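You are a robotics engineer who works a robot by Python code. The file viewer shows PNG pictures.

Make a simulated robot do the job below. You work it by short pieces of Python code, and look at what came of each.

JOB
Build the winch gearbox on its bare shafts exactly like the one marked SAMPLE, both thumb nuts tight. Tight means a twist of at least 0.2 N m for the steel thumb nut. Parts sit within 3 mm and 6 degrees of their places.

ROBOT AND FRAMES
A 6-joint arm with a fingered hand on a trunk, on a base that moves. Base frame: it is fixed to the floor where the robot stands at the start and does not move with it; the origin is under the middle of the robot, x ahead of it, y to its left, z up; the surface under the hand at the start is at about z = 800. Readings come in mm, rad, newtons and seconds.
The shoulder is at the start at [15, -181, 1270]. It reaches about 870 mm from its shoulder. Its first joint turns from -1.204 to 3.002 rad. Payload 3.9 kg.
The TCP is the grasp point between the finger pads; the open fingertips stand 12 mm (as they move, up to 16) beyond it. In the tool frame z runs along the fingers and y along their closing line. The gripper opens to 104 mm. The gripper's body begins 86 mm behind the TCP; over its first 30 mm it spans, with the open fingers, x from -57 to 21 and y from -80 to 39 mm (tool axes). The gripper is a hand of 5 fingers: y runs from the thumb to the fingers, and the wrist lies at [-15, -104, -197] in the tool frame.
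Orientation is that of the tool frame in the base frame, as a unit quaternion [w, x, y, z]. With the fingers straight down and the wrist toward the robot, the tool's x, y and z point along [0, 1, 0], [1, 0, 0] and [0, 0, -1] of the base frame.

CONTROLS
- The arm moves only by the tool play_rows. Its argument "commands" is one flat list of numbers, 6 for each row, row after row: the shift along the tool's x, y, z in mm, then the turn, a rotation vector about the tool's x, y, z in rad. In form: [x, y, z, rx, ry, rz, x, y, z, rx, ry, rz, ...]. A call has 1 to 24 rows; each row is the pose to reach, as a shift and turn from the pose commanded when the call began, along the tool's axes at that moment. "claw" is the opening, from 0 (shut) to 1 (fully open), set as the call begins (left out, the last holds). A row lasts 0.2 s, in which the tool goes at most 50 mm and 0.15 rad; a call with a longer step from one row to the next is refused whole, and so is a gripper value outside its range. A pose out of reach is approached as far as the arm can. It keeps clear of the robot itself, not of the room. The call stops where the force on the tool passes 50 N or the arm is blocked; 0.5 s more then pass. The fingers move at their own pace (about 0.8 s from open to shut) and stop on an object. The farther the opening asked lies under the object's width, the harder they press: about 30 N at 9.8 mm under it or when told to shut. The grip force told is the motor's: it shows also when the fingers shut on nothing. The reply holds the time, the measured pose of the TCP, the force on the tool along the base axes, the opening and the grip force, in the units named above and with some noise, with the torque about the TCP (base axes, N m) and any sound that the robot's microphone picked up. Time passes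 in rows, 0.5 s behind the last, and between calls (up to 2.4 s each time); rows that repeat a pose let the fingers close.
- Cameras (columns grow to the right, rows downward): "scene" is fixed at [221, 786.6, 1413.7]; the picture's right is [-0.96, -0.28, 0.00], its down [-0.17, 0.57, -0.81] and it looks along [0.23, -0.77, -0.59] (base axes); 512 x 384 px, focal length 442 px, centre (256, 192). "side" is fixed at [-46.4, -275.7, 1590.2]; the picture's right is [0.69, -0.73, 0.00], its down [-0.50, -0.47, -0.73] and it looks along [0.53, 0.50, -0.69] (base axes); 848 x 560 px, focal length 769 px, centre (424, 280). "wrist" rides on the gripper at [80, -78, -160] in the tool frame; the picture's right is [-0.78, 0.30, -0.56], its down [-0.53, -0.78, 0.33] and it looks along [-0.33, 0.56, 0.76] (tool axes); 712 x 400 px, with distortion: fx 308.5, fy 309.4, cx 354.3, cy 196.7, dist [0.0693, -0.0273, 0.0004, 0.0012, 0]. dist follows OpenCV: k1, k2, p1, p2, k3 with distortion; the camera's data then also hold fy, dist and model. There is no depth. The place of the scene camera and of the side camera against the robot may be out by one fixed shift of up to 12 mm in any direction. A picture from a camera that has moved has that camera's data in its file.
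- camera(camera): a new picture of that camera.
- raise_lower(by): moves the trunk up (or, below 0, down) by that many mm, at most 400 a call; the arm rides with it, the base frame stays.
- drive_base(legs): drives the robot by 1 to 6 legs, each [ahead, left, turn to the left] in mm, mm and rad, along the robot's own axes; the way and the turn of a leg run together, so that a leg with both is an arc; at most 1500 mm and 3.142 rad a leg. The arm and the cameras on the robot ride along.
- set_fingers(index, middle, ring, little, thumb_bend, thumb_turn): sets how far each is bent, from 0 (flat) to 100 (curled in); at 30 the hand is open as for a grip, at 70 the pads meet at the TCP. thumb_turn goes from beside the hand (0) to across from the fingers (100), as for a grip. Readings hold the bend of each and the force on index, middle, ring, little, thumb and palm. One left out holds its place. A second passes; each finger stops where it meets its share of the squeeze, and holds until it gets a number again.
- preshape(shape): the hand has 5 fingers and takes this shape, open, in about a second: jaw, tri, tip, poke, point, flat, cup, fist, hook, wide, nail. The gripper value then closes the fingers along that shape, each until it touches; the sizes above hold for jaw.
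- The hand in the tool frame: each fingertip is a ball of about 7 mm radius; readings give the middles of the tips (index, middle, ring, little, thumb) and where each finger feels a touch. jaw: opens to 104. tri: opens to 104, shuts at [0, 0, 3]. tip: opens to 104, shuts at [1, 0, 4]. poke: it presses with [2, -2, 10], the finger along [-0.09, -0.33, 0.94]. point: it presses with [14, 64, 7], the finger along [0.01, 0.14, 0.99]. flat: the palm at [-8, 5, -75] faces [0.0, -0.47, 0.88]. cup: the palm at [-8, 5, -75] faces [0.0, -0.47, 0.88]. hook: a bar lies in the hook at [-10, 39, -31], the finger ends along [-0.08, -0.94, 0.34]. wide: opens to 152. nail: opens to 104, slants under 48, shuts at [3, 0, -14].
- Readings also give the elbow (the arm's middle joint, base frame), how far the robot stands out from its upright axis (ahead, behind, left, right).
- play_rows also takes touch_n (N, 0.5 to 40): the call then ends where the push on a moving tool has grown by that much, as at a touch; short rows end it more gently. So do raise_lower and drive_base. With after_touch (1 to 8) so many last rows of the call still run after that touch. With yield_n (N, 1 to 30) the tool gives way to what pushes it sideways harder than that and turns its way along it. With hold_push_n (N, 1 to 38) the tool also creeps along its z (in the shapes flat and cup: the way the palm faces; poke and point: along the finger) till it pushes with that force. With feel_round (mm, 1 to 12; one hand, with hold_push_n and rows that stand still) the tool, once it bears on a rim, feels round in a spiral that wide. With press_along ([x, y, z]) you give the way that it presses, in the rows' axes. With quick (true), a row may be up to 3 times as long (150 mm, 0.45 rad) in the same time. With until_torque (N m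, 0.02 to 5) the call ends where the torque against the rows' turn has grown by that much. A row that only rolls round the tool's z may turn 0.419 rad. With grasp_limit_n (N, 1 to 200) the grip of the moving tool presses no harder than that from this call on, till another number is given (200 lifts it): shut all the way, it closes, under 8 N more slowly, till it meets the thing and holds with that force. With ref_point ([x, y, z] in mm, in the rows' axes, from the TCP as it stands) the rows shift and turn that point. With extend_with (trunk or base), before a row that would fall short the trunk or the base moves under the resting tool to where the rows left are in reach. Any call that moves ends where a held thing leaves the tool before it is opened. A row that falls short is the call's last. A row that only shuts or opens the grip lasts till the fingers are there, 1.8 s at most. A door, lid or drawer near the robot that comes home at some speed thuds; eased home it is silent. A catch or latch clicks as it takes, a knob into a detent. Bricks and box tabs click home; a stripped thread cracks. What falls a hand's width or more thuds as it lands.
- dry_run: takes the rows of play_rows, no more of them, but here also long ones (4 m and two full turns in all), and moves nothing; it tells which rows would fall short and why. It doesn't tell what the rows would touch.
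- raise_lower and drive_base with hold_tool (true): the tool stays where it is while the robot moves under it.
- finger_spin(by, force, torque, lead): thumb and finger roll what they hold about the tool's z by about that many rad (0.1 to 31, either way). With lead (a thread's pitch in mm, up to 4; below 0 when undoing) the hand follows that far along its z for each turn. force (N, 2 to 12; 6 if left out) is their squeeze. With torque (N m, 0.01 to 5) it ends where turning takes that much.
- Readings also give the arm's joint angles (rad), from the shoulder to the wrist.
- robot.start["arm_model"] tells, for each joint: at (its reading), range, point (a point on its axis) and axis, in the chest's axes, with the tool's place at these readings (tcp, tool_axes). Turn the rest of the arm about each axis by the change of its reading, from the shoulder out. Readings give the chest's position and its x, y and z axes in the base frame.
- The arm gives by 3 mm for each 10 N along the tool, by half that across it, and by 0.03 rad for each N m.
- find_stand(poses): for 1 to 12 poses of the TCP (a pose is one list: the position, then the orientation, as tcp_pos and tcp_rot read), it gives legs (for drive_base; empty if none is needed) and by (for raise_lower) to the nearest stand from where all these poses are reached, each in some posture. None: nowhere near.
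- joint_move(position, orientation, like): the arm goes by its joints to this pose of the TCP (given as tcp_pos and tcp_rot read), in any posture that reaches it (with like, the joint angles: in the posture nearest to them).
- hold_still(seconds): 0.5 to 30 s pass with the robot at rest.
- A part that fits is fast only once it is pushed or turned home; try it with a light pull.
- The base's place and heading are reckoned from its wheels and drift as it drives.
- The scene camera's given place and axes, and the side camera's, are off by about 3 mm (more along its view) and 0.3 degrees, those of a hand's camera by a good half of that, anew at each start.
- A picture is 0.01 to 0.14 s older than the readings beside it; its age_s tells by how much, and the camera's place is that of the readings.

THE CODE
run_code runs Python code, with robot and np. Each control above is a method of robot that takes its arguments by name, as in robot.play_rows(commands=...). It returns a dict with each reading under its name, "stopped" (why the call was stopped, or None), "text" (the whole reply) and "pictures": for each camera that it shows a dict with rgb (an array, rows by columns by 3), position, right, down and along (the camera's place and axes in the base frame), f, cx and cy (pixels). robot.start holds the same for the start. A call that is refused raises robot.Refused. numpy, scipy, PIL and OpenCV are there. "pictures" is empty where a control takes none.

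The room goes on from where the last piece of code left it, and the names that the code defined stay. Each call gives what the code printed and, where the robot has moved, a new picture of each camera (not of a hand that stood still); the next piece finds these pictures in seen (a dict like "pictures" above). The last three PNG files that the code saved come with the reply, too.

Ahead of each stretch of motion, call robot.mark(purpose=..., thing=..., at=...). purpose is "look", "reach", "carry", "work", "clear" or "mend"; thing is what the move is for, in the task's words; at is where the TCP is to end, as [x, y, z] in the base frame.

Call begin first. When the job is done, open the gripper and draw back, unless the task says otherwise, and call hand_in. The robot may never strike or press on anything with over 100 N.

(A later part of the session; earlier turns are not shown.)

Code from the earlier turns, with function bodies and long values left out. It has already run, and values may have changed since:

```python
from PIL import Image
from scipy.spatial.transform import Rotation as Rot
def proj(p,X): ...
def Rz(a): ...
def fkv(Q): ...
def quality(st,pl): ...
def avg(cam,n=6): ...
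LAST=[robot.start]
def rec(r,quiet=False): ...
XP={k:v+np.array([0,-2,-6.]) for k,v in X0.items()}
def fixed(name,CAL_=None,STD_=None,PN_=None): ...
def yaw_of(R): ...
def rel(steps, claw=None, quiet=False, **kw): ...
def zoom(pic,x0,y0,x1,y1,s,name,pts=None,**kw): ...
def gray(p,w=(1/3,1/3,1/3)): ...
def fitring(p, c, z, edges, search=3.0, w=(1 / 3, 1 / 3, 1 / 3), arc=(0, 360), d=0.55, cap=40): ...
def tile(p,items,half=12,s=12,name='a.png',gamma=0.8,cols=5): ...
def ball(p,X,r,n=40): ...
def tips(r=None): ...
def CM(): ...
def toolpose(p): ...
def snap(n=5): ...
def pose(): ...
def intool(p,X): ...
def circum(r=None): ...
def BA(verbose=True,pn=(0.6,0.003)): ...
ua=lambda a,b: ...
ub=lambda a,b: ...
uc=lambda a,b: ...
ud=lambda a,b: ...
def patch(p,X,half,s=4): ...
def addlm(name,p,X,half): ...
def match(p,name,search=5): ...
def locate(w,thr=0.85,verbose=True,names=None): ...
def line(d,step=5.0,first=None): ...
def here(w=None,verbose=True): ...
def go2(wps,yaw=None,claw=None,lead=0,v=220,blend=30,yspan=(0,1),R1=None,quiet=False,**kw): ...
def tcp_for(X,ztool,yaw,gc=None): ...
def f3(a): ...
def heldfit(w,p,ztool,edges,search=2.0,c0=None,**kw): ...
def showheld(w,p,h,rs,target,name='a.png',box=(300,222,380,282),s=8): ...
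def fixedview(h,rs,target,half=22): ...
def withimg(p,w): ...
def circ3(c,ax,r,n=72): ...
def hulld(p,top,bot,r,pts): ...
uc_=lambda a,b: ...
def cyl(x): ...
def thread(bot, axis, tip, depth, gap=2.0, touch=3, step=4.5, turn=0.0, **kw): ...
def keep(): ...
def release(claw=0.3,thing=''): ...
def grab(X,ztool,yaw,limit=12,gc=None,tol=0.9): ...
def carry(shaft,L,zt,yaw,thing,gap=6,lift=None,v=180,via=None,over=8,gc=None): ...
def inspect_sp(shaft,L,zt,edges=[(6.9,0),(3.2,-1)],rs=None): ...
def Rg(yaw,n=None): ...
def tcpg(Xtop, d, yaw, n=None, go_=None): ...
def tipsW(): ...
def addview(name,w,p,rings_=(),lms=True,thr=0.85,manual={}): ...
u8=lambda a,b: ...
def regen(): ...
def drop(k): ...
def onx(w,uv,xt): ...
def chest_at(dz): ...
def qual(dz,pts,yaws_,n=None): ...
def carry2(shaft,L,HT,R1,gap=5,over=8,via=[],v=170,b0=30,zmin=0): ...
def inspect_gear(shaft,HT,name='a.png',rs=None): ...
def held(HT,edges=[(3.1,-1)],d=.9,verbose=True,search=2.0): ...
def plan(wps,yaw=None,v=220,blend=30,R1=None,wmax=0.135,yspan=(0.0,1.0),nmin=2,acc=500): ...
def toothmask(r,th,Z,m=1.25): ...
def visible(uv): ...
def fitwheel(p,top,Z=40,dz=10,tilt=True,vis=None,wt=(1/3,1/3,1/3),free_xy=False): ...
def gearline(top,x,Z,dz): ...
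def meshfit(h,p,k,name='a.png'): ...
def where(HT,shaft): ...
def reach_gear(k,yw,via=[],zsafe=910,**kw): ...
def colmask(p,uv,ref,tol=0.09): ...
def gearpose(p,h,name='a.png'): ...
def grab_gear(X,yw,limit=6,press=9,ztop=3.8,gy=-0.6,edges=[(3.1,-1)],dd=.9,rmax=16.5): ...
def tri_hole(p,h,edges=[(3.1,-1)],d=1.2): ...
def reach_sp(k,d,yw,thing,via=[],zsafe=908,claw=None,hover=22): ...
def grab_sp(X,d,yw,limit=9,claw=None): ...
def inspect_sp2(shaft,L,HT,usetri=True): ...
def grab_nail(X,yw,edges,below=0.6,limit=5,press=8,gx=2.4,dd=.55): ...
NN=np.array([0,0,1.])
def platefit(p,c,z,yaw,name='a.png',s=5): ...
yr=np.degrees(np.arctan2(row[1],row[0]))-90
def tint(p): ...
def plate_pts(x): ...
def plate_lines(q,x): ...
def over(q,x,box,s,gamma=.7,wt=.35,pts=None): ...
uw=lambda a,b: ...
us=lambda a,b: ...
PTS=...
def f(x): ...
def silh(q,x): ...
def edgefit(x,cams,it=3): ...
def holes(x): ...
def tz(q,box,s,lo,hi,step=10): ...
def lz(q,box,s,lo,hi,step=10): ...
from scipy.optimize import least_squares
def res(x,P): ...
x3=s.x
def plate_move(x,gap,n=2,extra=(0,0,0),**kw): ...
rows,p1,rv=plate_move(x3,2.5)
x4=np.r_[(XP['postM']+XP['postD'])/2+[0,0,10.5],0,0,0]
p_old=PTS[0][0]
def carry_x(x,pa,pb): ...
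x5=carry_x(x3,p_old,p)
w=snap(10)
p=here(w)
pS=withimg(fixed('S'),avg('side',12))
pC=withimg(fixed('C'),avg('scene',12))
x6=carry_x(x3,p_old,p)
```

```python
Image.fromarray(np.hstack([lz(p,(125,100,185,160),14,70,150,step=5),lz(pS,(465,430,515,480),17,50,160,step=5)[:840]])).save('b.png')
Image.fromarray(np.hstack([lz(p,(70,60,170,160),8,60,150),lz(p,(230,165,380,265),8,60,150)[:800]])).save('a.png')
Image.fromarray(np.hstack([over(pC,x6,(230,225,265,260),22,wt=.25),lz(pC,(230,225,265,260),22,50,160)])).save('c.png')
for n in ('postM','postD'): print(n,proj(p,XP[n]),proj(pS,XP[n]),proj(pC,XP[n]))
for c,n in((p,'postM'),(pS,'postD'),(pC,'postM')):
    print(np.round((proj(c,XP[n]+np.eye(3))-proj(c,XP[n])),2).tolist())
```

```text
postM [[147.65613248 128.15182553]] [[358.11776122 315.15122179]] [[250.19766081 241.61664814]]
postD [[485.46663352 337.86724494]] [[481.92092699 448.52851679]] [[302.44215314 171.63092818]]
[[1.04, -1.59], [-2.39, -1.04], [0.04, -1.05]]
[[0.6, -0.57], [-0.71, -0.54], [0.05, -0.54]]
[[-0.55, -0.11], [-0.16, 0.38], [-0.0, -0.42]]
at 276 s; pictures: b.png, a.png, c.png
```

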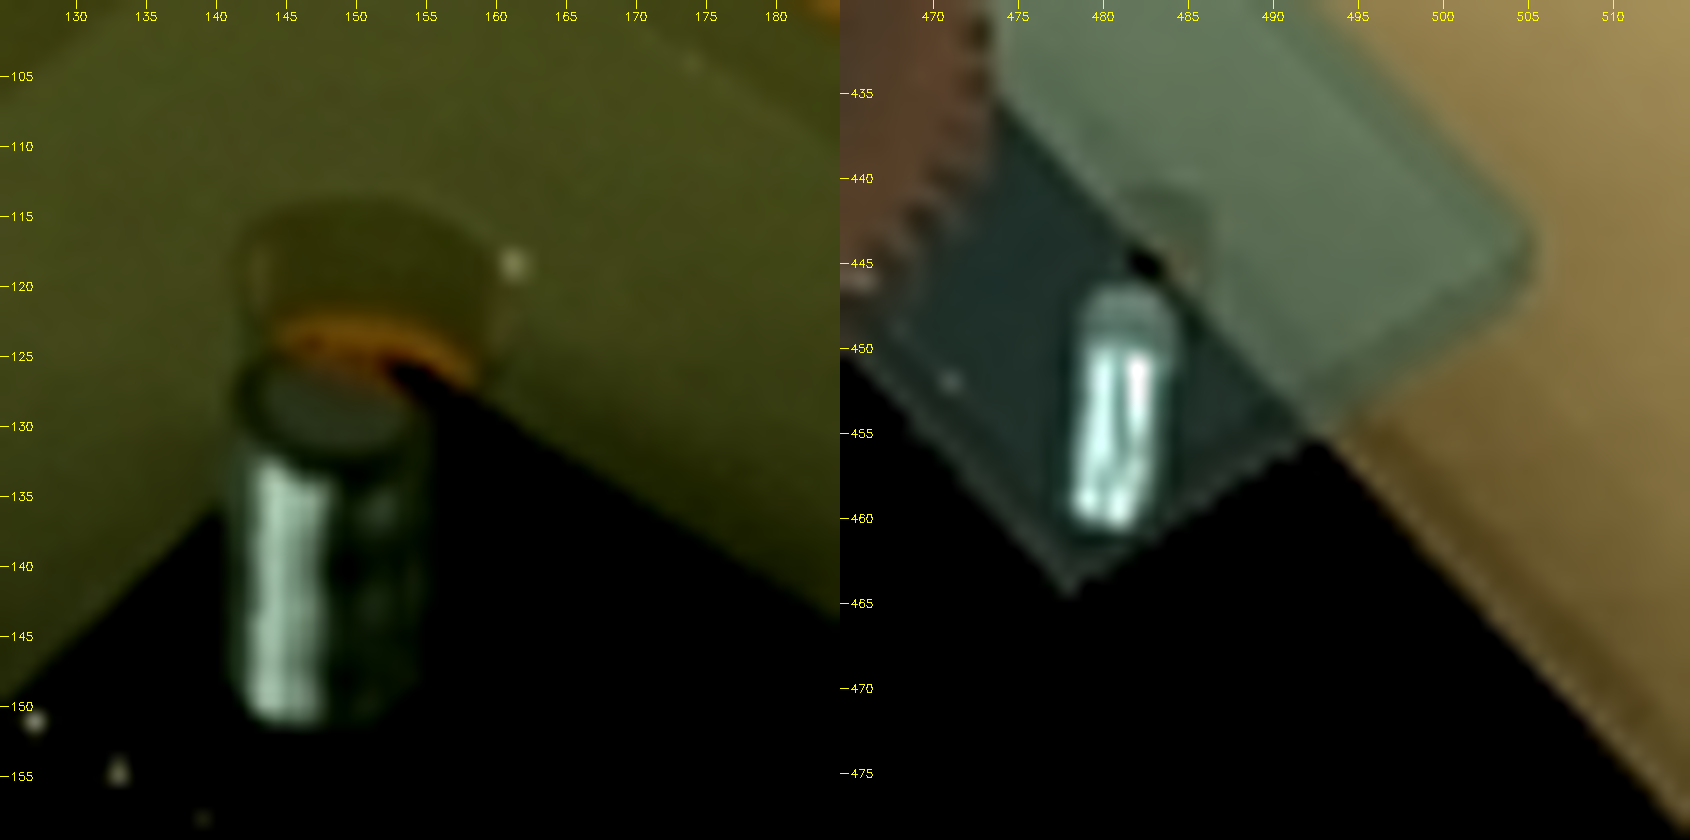

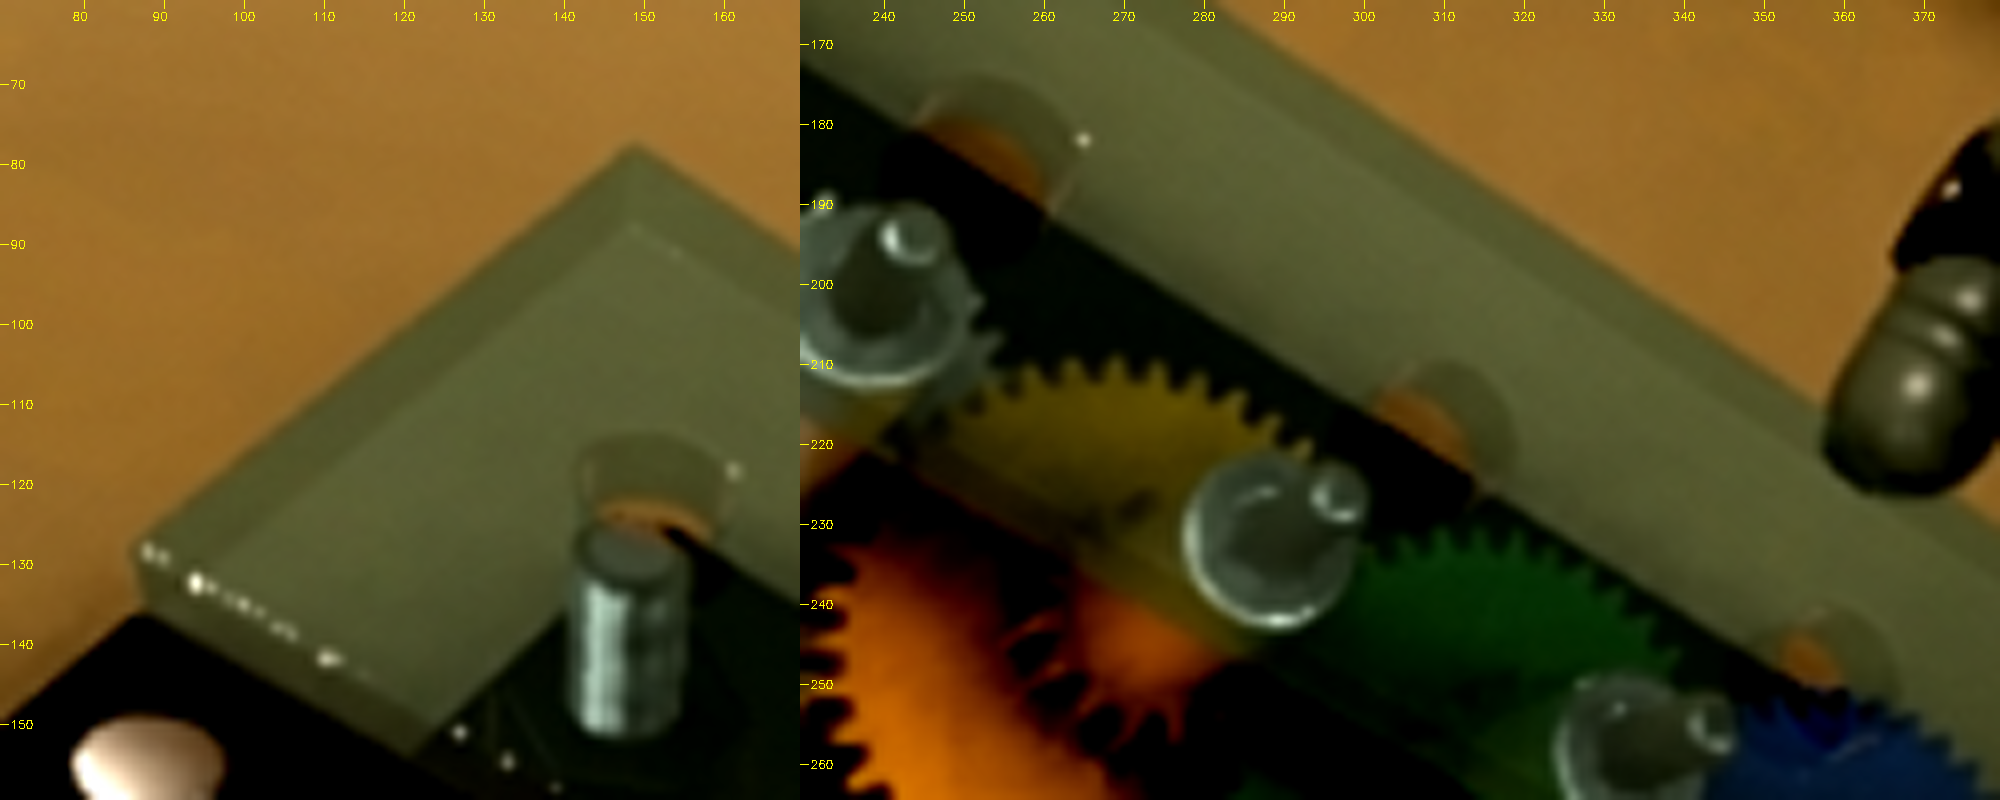

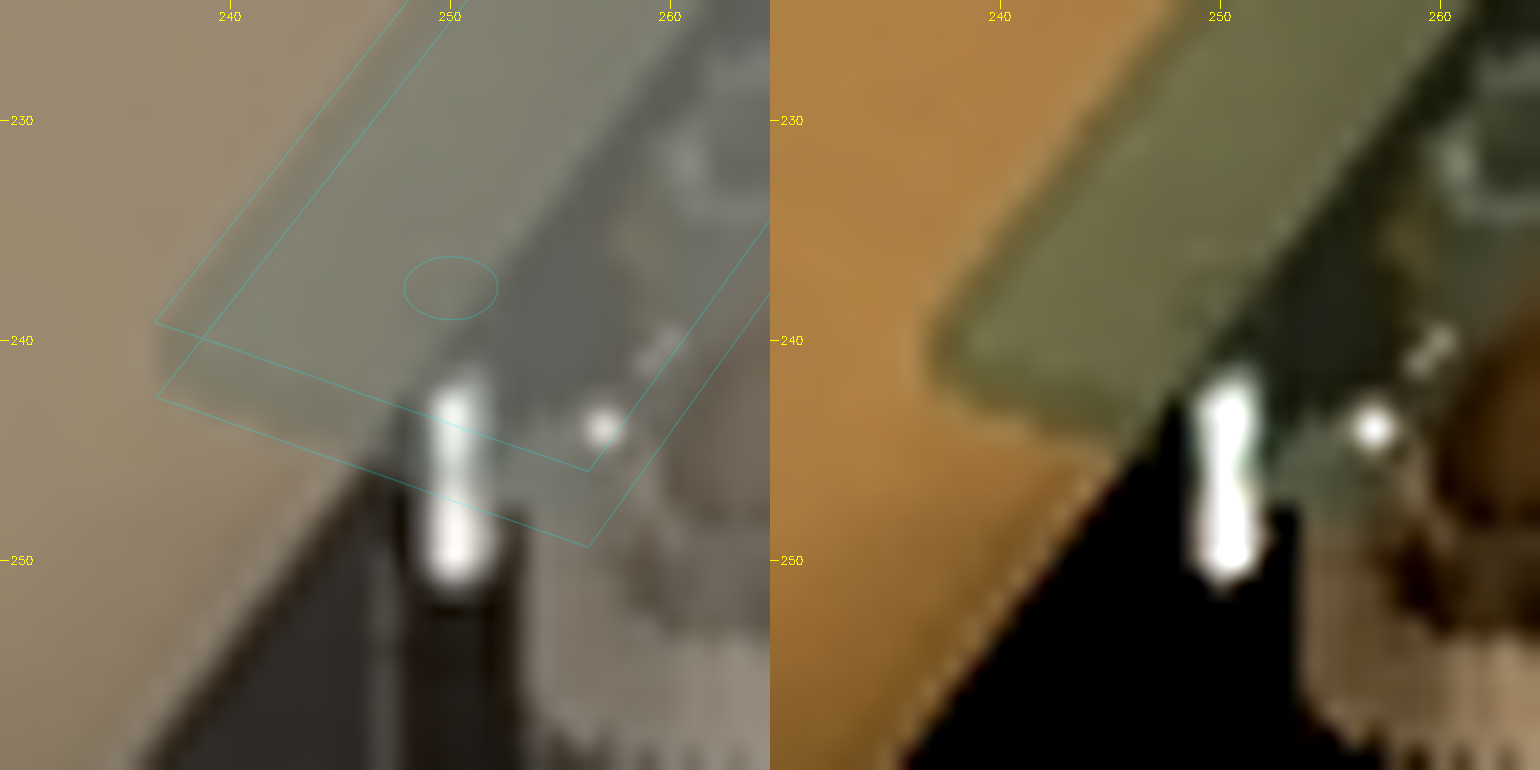

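```python
rel([[-0.65,0.9,0.2],[-0.65,0.9,-0.6],[-0.65,0.9,-2.5],[-0.65,0.9,-4.5],[-0.65,0.9,-6.5]],touch_n=2.5)
w=snap(10); p=here(w); pS=withimg(fixed('S'),avg('side',12)); pC=withimg(fixed('C'),avg('scene',12))
x7=carry_x(x3,p_old,p); holes(x7); print(LAST[0]['wrist_torque'])
Image.fromarray(np.hstack([over(p,x7,(70,60,190,180),7,wt=.25),over(pS,x7,(465,430,515,480),17,wt=.25)[:840]])).save('a.png')
```

```text
t 277.2 stop: None tcp [363.1 127.5 873. ] yaw -9.5 tilt [-0.019  0.023] F [0.4, -0.2, -0.6] w 32.1 gf 9.8 ff [9.3, 0.0, 0.1, 0.0, 9.2, 0.0]
locate 7 rms 0.17 [] [-0.3  0.3  0.4  1.5  0.9  0.7]
M hole foot - post [-0.21 -0.56 -5.5 ] D [-0.32 -0.41 -5.92] angles [ 0.0016 -0.0007 -0.0005]
[0.01, 0.01, 0.03]
at 277 s; pictures: scene, wrist, side, a.png
```

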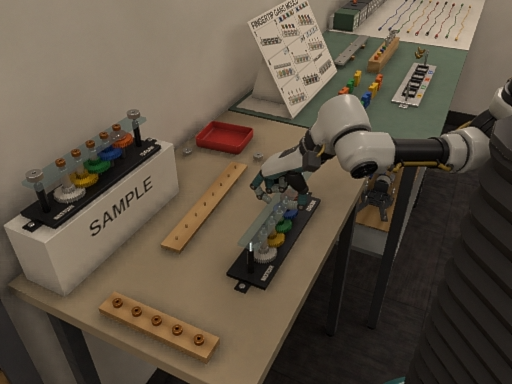

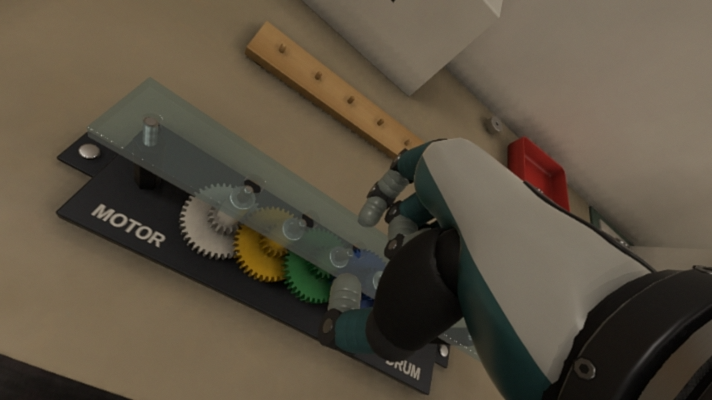

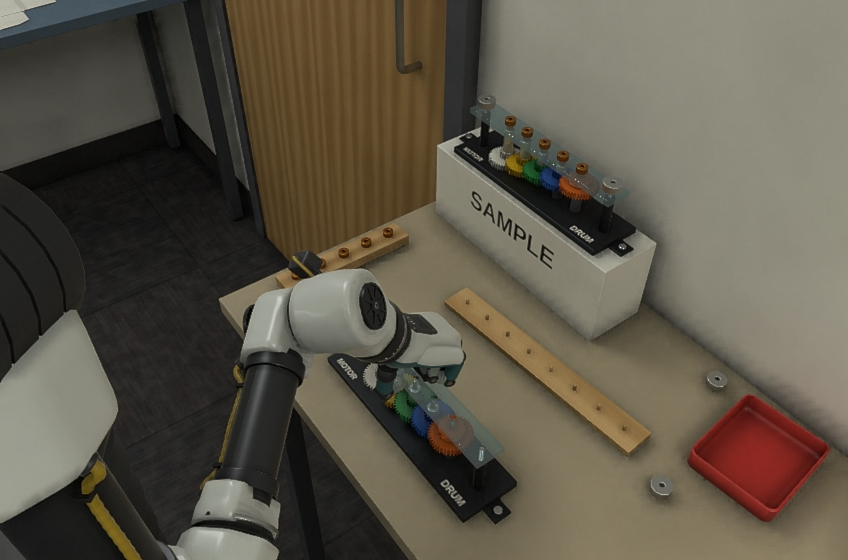

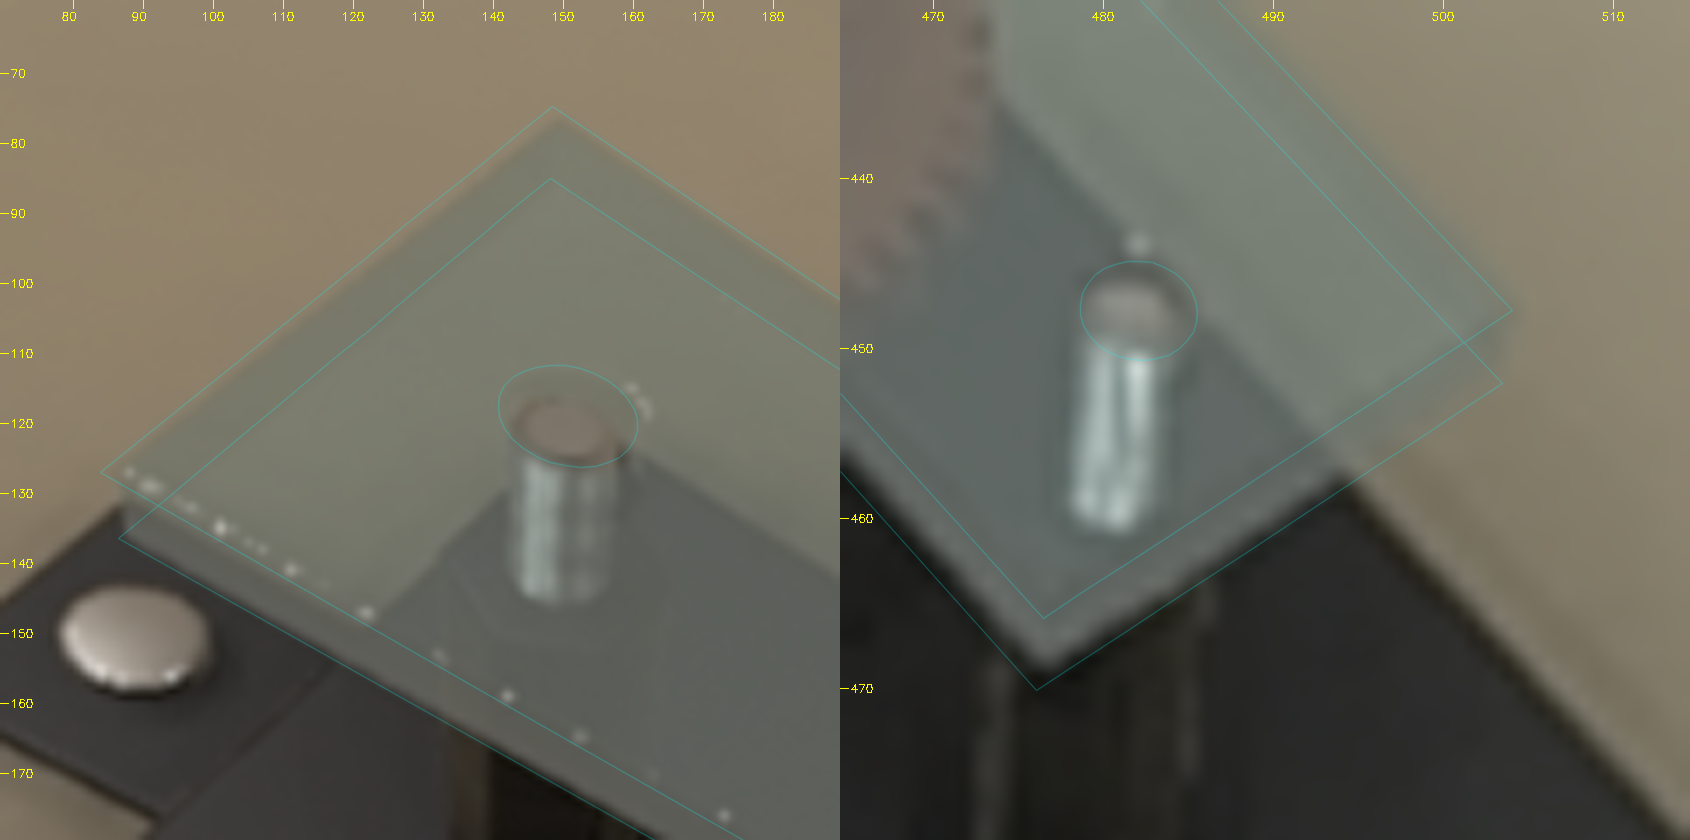

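```python
rel(line([0.1,0.3,-18],3.0),touch_n=3.0)
w=snap(10); p=here(w); pS=withimg(fixed('S'),avg('side',12)); pC=withimg(fixed('C'),avg('scene',12))
x7=carry_x(x3,p_old,p); holes(x7); print(LAST[0]['wrist_torque'],x7)
Image.fromarray(np.hstack([over(p,x7,(70,60,190,180),7,wt=.25),over(pS,x7,(465,435,515,485),17,wt=.25)[:840]])).save('a.png')
Image.fromarray(zoom(p,200,140,400,300,7,None,gamma=.7)).save('b.png')
```

```text
t 279.2 stop: stopped in row 7: the force on the tool changed by as much as was asked; the commanded pose now lies on the row's line, as far along as the tool got tcp [363.5 129.4 857.5] yaw -9.5 tilt [-0.019  0.023] F [-0.3, -0.7, -0.9] w 32.8 gf 9.8 ff [10.3, 0.1, 0.1, 0.0, 10.4, 0.0]
locate 7 rms 0.20 [] [-0.7 -0.2  0.6  1.   0.9 -0.1]
M hole foot - post [ -0.08   0.37 -19.9 ] D [ -0.32   0.55 -20.39] angles [ 0.0018 -0.0011 -0.0011]
[-0.01, -0.01, 0.03] [ 3.63941082e+02  1.29807398e+02  8.71520066e+02  1.84641489e-03
 -1.08203667e-03 -1.08736249e-03]
at 279 s; pictures: scene, wrist, side, a.png, b.png
```

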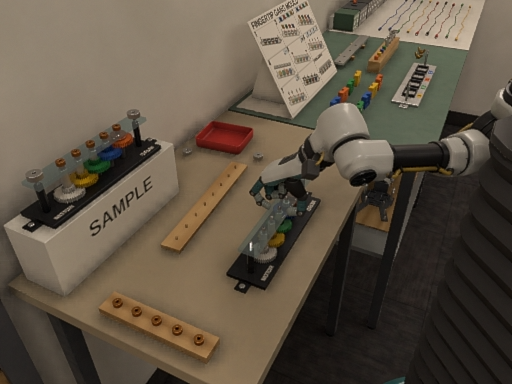

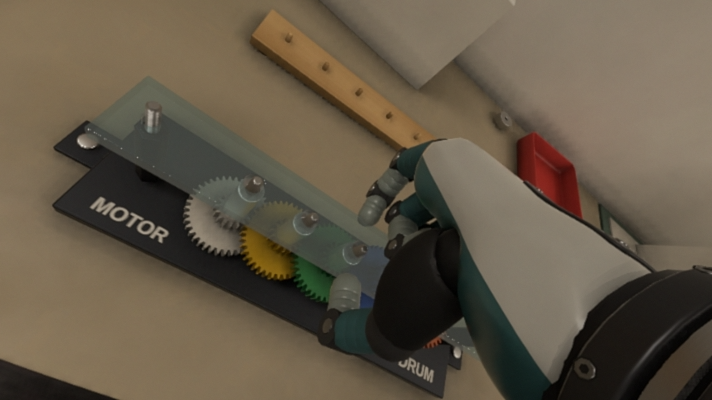

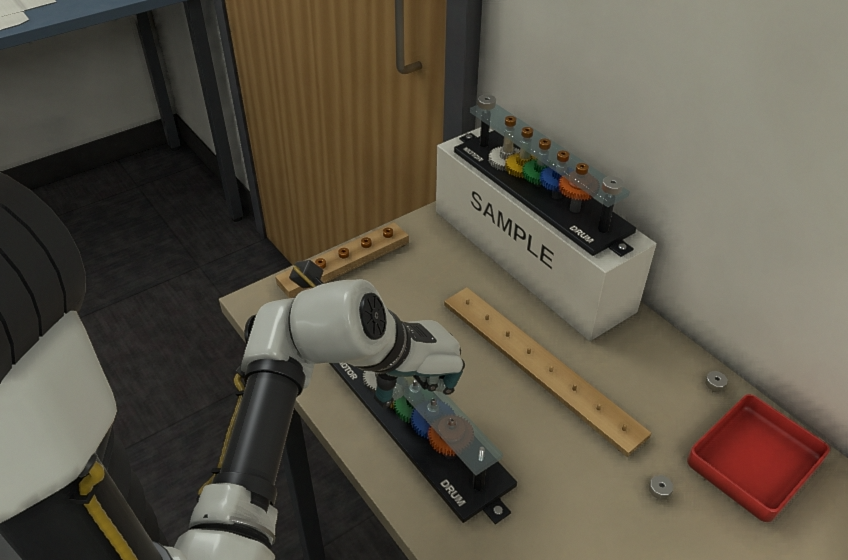

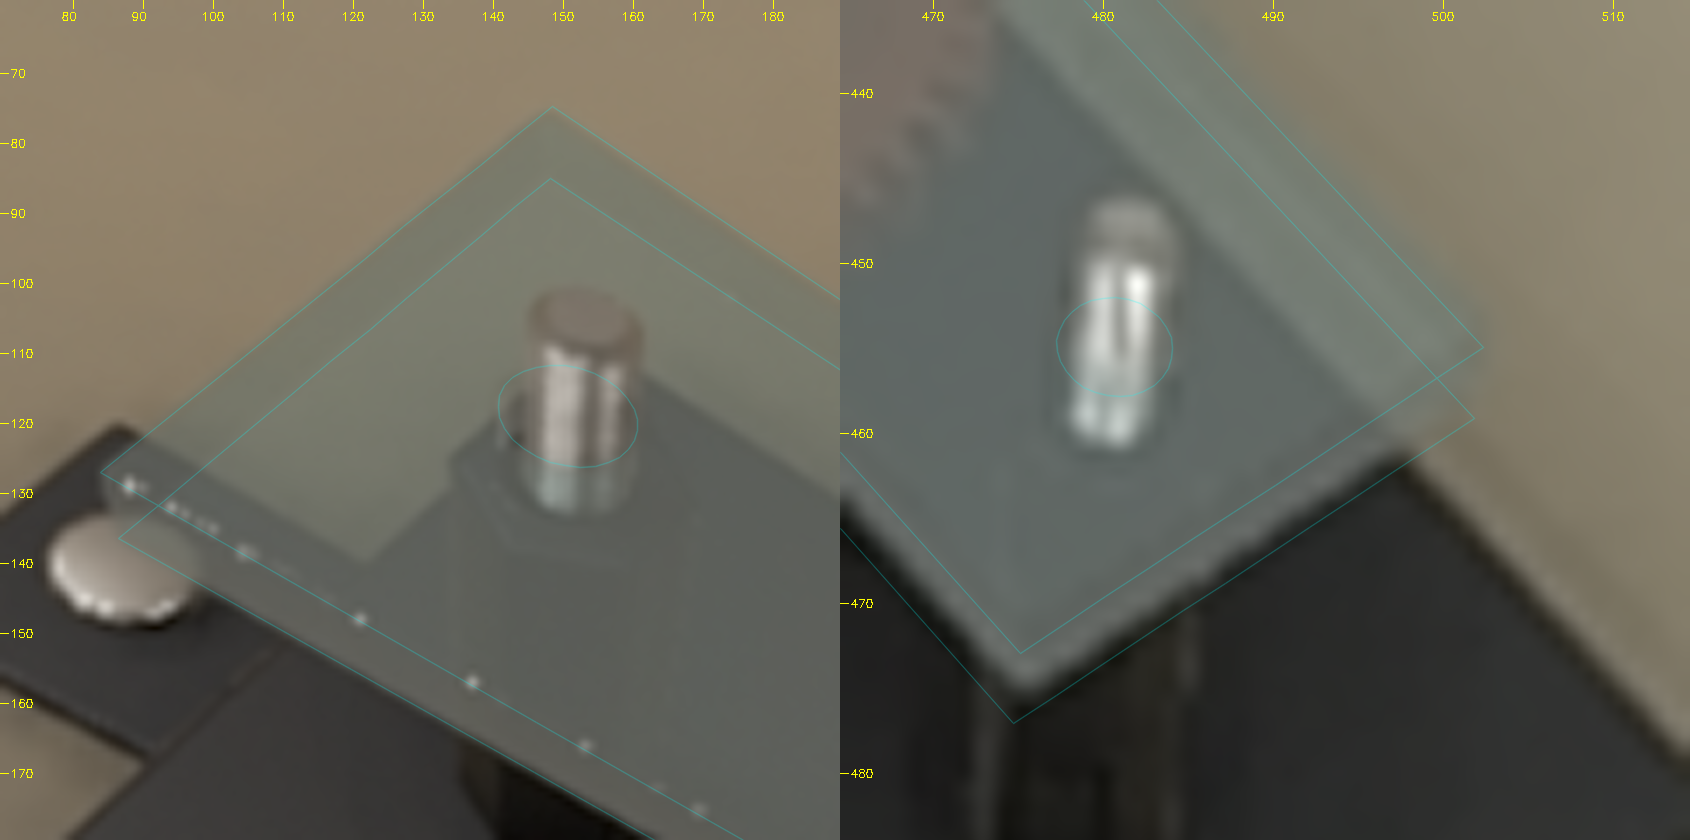

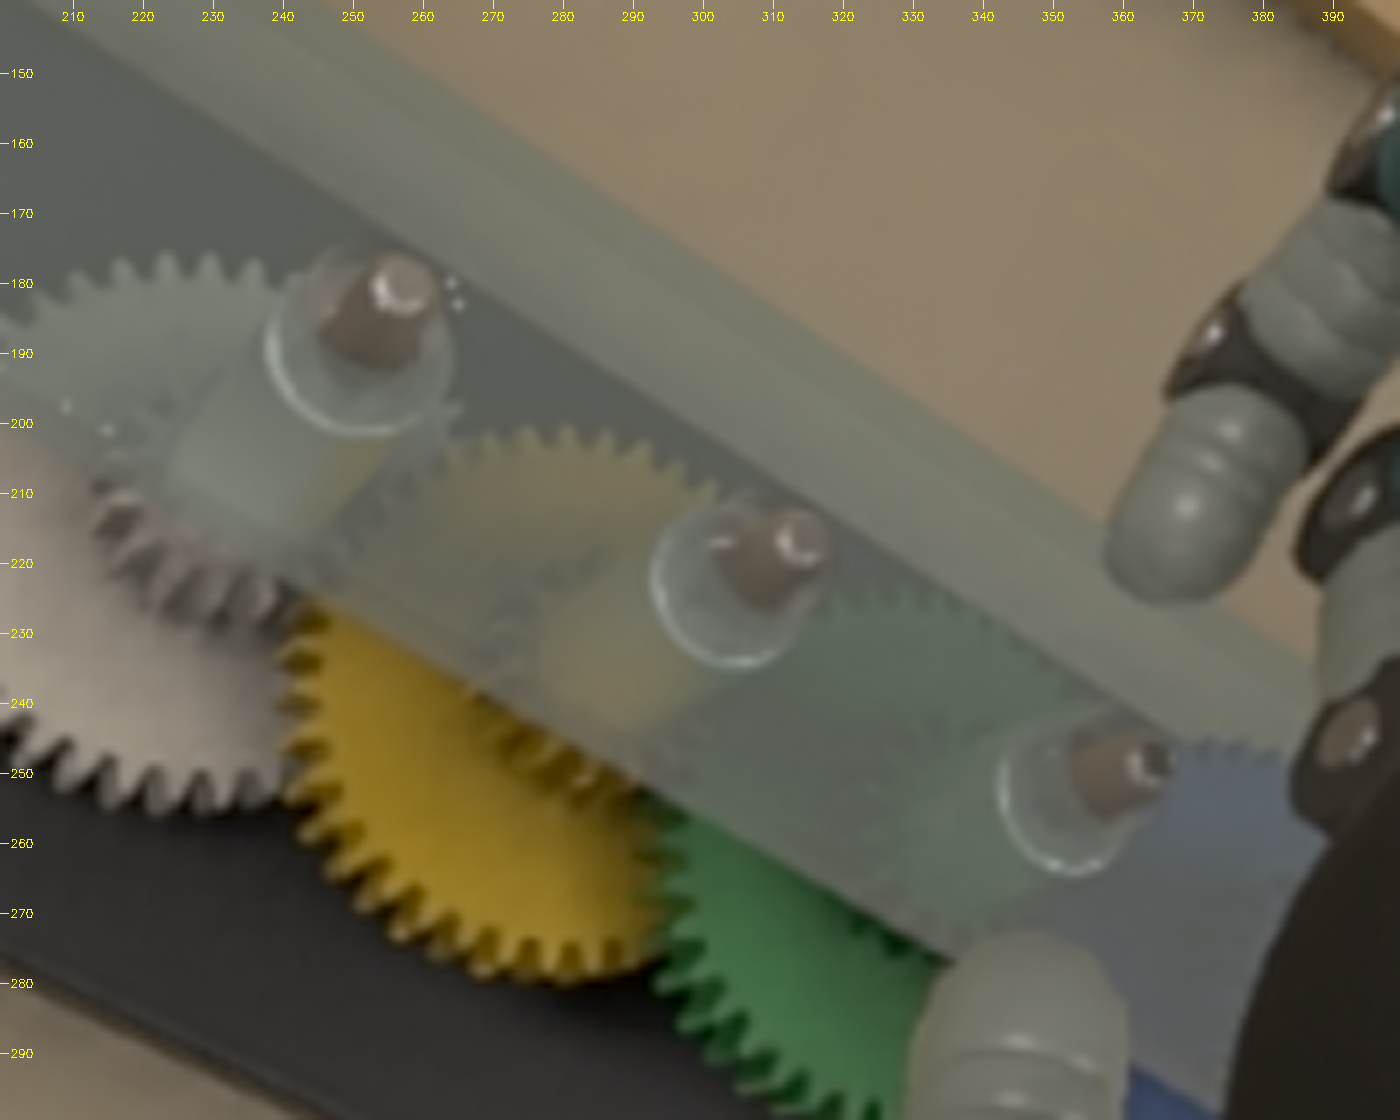

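```python
ST0=np.array([-126.6,209.9,0.571,68.])
def equiv(P,R,st,cur=None):
    cur=ST0 if cur is None else cur
    D=Rz(cur[2]-st[2]); return D@(np.array(P)-[st[0],st[1],st[3]])+[cur[0],cur[1],cur[3]],D@R
def drypose(P,R):
    p0,R0=pose(); row=np.r_[(np.array(P)-p0)@R0,Rot.from_matrix(R0.T@R).as_rotvec()]
    return robot.dry_run(commands=[float(a) for a in row])['text']
def tab(st,pts,yws,cur=None,dry=True):
    print('stand',np.round(st,2)); print('        ',' '.join('%6d'%a for a in yws))
    for k,P in pts.items():
        e,mg,ji,sv,dt,Q=quality(st,[(P,y) for y in yws]); s_=np.where(e>2,-0.2-np.minimum(e,100)/300,np.minimum(mg,(sv-0.03)*2.5)); out=[]
        for y,q in zip(yws,s_):
            f=' '
            if dry and q>-0.05:
                t=drypose(*equiv(P,Rg(y,NN),st,cur)); f=' ' if t.startswith('every row') else ('B' if 'body' in t or 'itself' in t else 'X')
            out.append('%5.2f%s'%(q,f))
        print('%-8s'%k,' '.join(out))
PB={k:XP[k]-[0,0,15] for k in ('b1','b2','b3','b4','b5')}; PB.update({k:XP[k]-[0,0,12] for k in ('sh1','sh2','sh3','sh4','sh5')})
tab(ST0,PB,[-25,-10,5,20,35,50,65,80,95])
print(drypose(PB['b1'],Rg(20,NN)))
```

```text
stand [-126.6   209.9     0.57   68.  ]
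            -25    -10      5     20     35     50     65     80     95
b1        0.08B  0.09B  0.11B  0.14B  0.18B  0.23B  0.29   0.34   0.37 
b2        0.14B  0.15B  0.18B  0.21B  0.25   0.30   0.35   0.40   0.04X
b3       -0.23   0.22   0.24   0.27   0.31   0.36   0.37  -0.22  -0.28 
b4       -0.30  -0.25   0.03X  0.21   0.23  -0.07  -0.26  -0.32  -0.39 
b5       -0.43  -0.32  -0.31  -0.29  -0.30  -0.36  -0.44  -0.46  -0.53 
sh1       0.29B  0.35B  0.42   0.52   0.57   0.58   0.61   0.68   0.57 
sh2       0.37B  0.44   0.53   0.53   0.52   0.53   0.57   0.64   0.65 
sh3       0.47   0.55   0.51   0.49   0.48   0.50   0.54   0.61   0.71 
sh4       0.57   0.51   0.47   0.46   0.46   0.49   0.53   0.60   0.69 
sh5       0.52   0.47   0.45   0.45   0.46   0.37   0.38   0.43   0.55 
would fall short: row 1 (row 1: the arm would meet the robot's body; short by 236.0 mm and 0.419 rad; no clear posture reaches the last pose from here; it does with the base 71.0 mm ahead and 71.0 to the left; it does with the tool turned by [-0.087, 0.244, 0.0] rad about the base axes; with extend_with the robot looks for a place from which the rows are in reach)
fingertips at the last pose, as now bent (base frame): [[439.0, 429.0, 824.0], [418.0, 411.0, 870.0], [421.0, 394.0, 876.0], [424.0, 382.0, 882.0], [393.0, 412.0, 826.0]]
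at 279 s; pictures: scene, wrist, side
```

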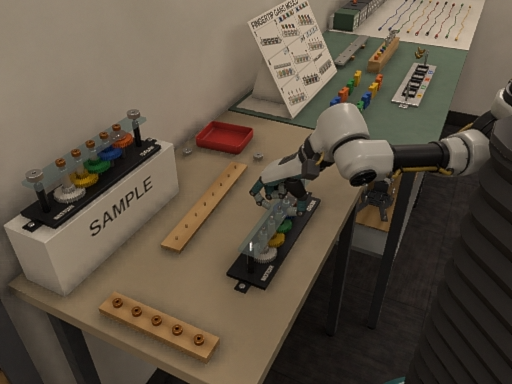

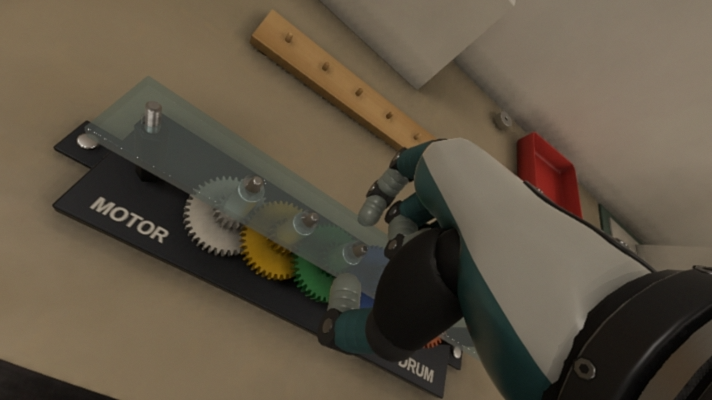

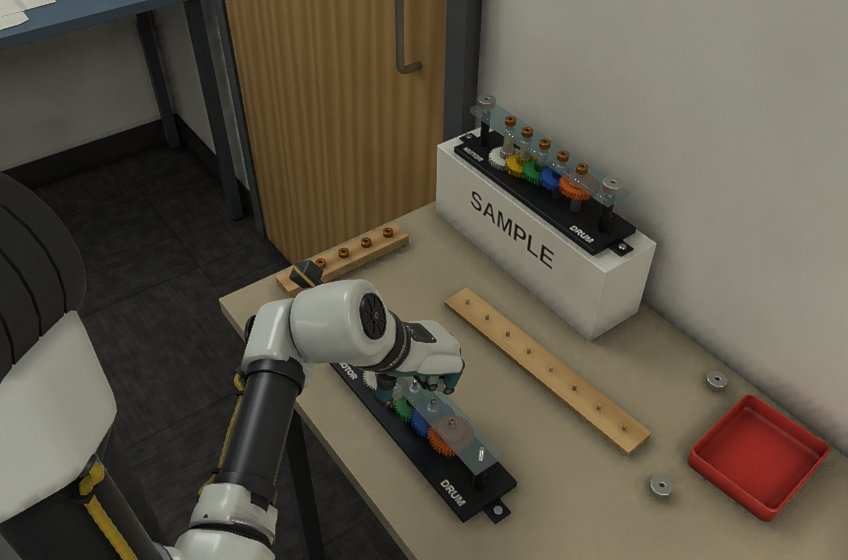

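```python
PB2=dict(PB); PB2.update({'b5hi':XP['b5']+[0,0,70],'b1hi':XP['b1']+[0,0,70],'postM':XP['postM']-[0,0,5],'postD':XP['postD']-[0,0,5],'sh5hi':XP['sh5']+[0,0,25]})
for dz in (30,0,-30):
    tab(np.r_[ST0[:3],dz],PB2,[-25,-10,5,20,35,50,65,80,95])
```

```text
stand [-126.6   209.9     0.57   30.  ]
            -25    -10      5     20     35     50     65     80     95
b1        0.05B  0.06B  0.08B  0.11B  0.16B  0.22B  0.28   0.33   0.37 
b2        0.12B  0.13B  0.15B  0.19B  0.24   0.29   0.35   0.39   0.42 
b3        0.18   0.20   0.22   0.26   0.30   0.35   0.40   0.37  -0.23 
b4       -0.24   0.23   0.28   0.31   0.36   0.41   0.16  -0.25  -0.32 
b5       -0.32  -0.26  -0.23  -0.07  -0.21  -0.25  -0.32  -0.37  -0.49 
sh1       0.28B  0.34B  0.42   0.49   0.47   0.48   0.51   0.58   0.53 
sh2       0.37B  0.44   0.46   0.42   0.41   0.43   0.47   0.54   0.63 
sh3       0.48   0.46   0.40   0.38   0.38   0.40   0.44   0.52   0.61 
sh4       0.46   0.40   0.36   0.35   0.36   0.33   0.30   0.38   0.51 
sh5       0.40   0.35   0.33   0.27  -0.03  -0.22  -0.25  -0.21   0.28 
b5hi     -0.06   0.29   0.32   0.36   0.41   0.46   0.23  -0.25  -0.33 
b1hi     -0.00B  0.00B  0.02B  0.06B  0.12B  0.19B  0.26   0.32   0.36 
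postM     0.17B  0.21B  0.28B  0.37   0.48   0.54   0.57   0.52   0.41 
postD     0.29  -0.05  -0.32  -0.37  -0.39  -0.36  -0.41  -0.38  -0.31 
sh5hi     0.30   0.25   0.17  -0.29  -0.34  -0.35  -0.31  -0.34  -0.22 
stand [-126.6   209.9     0.57    0.  ]
            -25    -10      5     20     35     50     65     80     95
b1        0.03B  0.04B  0.06B  0.10B  0.15B  0.21B  0.27   0.33   0.37 
b2        0.10B  0.12B  0.14B  0.18B  0.23   0.29   0.34   0.39   0.42 
b3        0.17   0.18   0.21   0.25   0.30   0.35   0.40   0.44   0.07 
b4        0.11   0.25   0.27   0.31   0.36   0.41   0.42  -0.21  -0.28 
b5       -0.27  -0.22   0.23   0.34   0.32   0.10X -0.26  -0.32  -0.43 
sh1       0.27B  0.33B  0.43   0.41   0.39   0.40   0.44   0.51   0.51 
sh2       0.37B  0.44   0.39   0.35   0.34   0.36   0.40   0.47   0.57 
sh3       0.40   0.38   0.33   0.30   0.30   0.33   0.38   0.45   0.54 
sh4       0.38   0.32   0.28   0.27   0.14  -0.23  -0.30   0.01   0.33 
sh5       0.32   0.27   0.25  -0.27  -0.29  -0.35  -0.43  -0.30  -0.03X
b5hi      0.24   0.29   0.32   0.36   0.41   0.46   0.39  -0.22  -0.30 
b1hi     -0.02B -0.01B  0.01B  0.05B  0.11B  0.18B  0.25   0.32   0.35 
postM     0.16B  0.20B  0.27B  0.37   0.47   0.47   0.50   0.46   0.36 
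postD     0.10  -0.31  -0.39  -0.45  -0.47  -0.48  -0.53  -0.43  -0.39 
sh5hi     0.23   0.17  -0.28  -0.37  -0.42  -0.44  -0.36  -0.38  -0.30 
stand [-126.6   209.9     0.57  -30.  ]
            -25    -10      5     20     35     50     65     80     95
b1        0.01B  0.02B  0.04B  0.08B  0.13B  0.20B  0.27   0.32   0.36 
b2        0.09B  0.10B  0.12B  0.16B  0.22   0.28   0.34   0.39   0.42 
b3        0.16   0.17   0.20   0.24   0.29   0.35   0.40   0.45   0.39 
b4        0.22   0.24   0.27   0.31   0.35   0.41   0.45   0.27  -0.25 
b5       -0.24   0.24   0.32   0.36   0.41   0.37  -0.21  -0.28  -0.37 
sh1       0.27B  0.33   0.40   0.35   0.33   0.34   0.38   0.45   0.49 
sh2       0.33   0.39   0.32   0.28   0.27   0.29   0.34   0.41   0.51 
sh3       0.30   0.31   0.25   0.22   0.23   0.16   0.10   0.24   0.43 
sh4       0.28   0.24   0.20   0.09  -0.31  -0.34  -0.38  -0.26   0.07 
sh5       0.24   0.18  -0.26  -0.35  -0.41  -0.42  -0.46  -0.37  -0.25 
b5hi      0.26   0.28   0.31   0.36   0.41   0.46   0.50   0.00X -0.28 
b1hi     -0.03B -0.03B -0.01B  0.03B  0.10B  0.17B  0.25   0.31   0.28 
postM     0.15B  0.19B  0.26B  0.36   0.42   0.41   0.44   0.41   0.31 
postD    -0.28  -0.37  -0.45  -0.47  -0.53  -0.53  -0.53  -0.48  -0.45 
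sh5hi     0.16  -0.06  -0.34  -0.42  -0.38  -0.51  -0.52  -0.44  -0.32
at 279 s; pictures: scene, wrist, side
```

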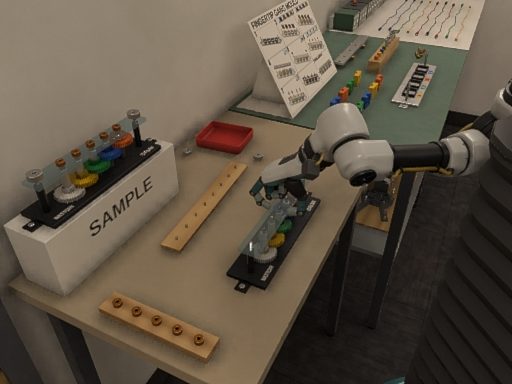

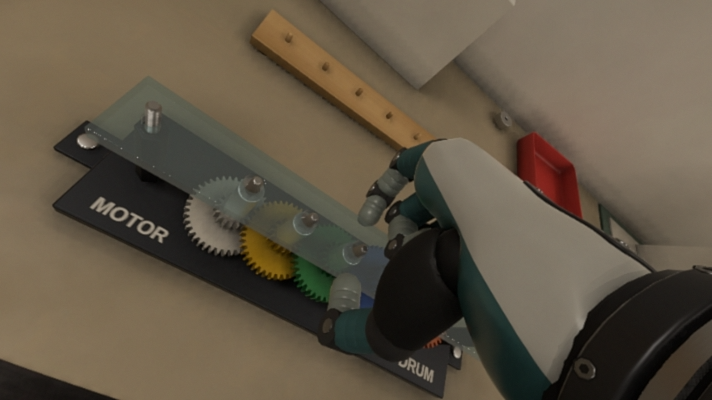

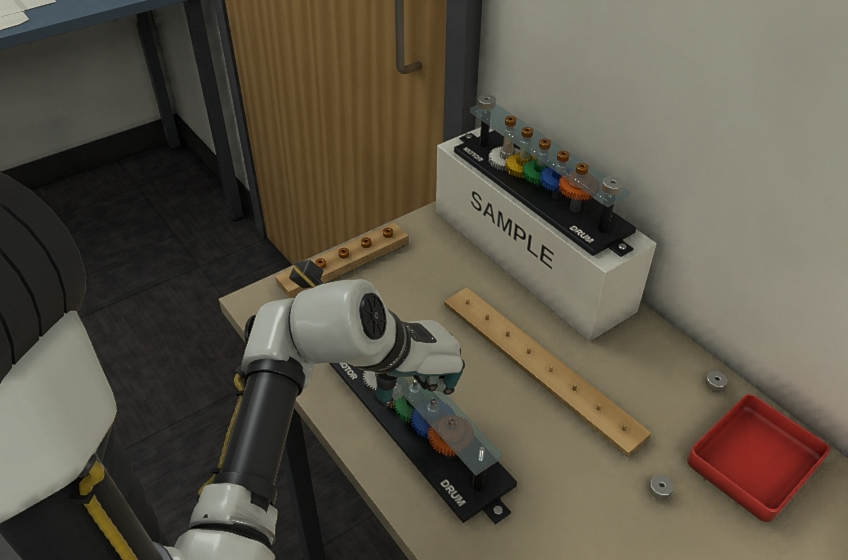

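```python
release(0.46,'cover plate')
print(LAST[0]['width'],LAST[0]['fingertips'],LAST[0]['finger forces'],LAST[0].get('sound'))
w=snap(10); p=here(w); pS=withimg(fixed('S'),avg('side',12)); pC=withimg(fixed('C'),avg('scene',12))
x8=np.r_[(XP['postM']+XP['postD'])/2+[0,0,-12],0,0,0]
Image.fromarray(np.hstack([over(p,x8,(70,60,190,180),7,wt=.25),over(pS,x8,(465,435,515,485),17,wt=.25)[:840]])).save('a.png')
Image.fromarray(np.hstack([over(p,x8,(230,160,380,280),7,wt=.25),over(pS,x8,(400,370,470,440),12,wt=.25)[:840]])).save('b.png')
```

```text
48.5 [[0.8, 31.1, -13.9], [-7.9, -3.9, -47.6], [-25.3, -5.7, -56.9], [-35.9, -8.0, -63.9], [1.1, -31.9, -13.7]] [0.1, 0.0, 0.0, 0.0, 0.0, 0.1] None
locate 7 rms 0.18 [] [-0.8 -0.2  0.5  1.   0.9 -0.1]
at 281 s; pictures: scene, wrist, side, a.png, b.png
```

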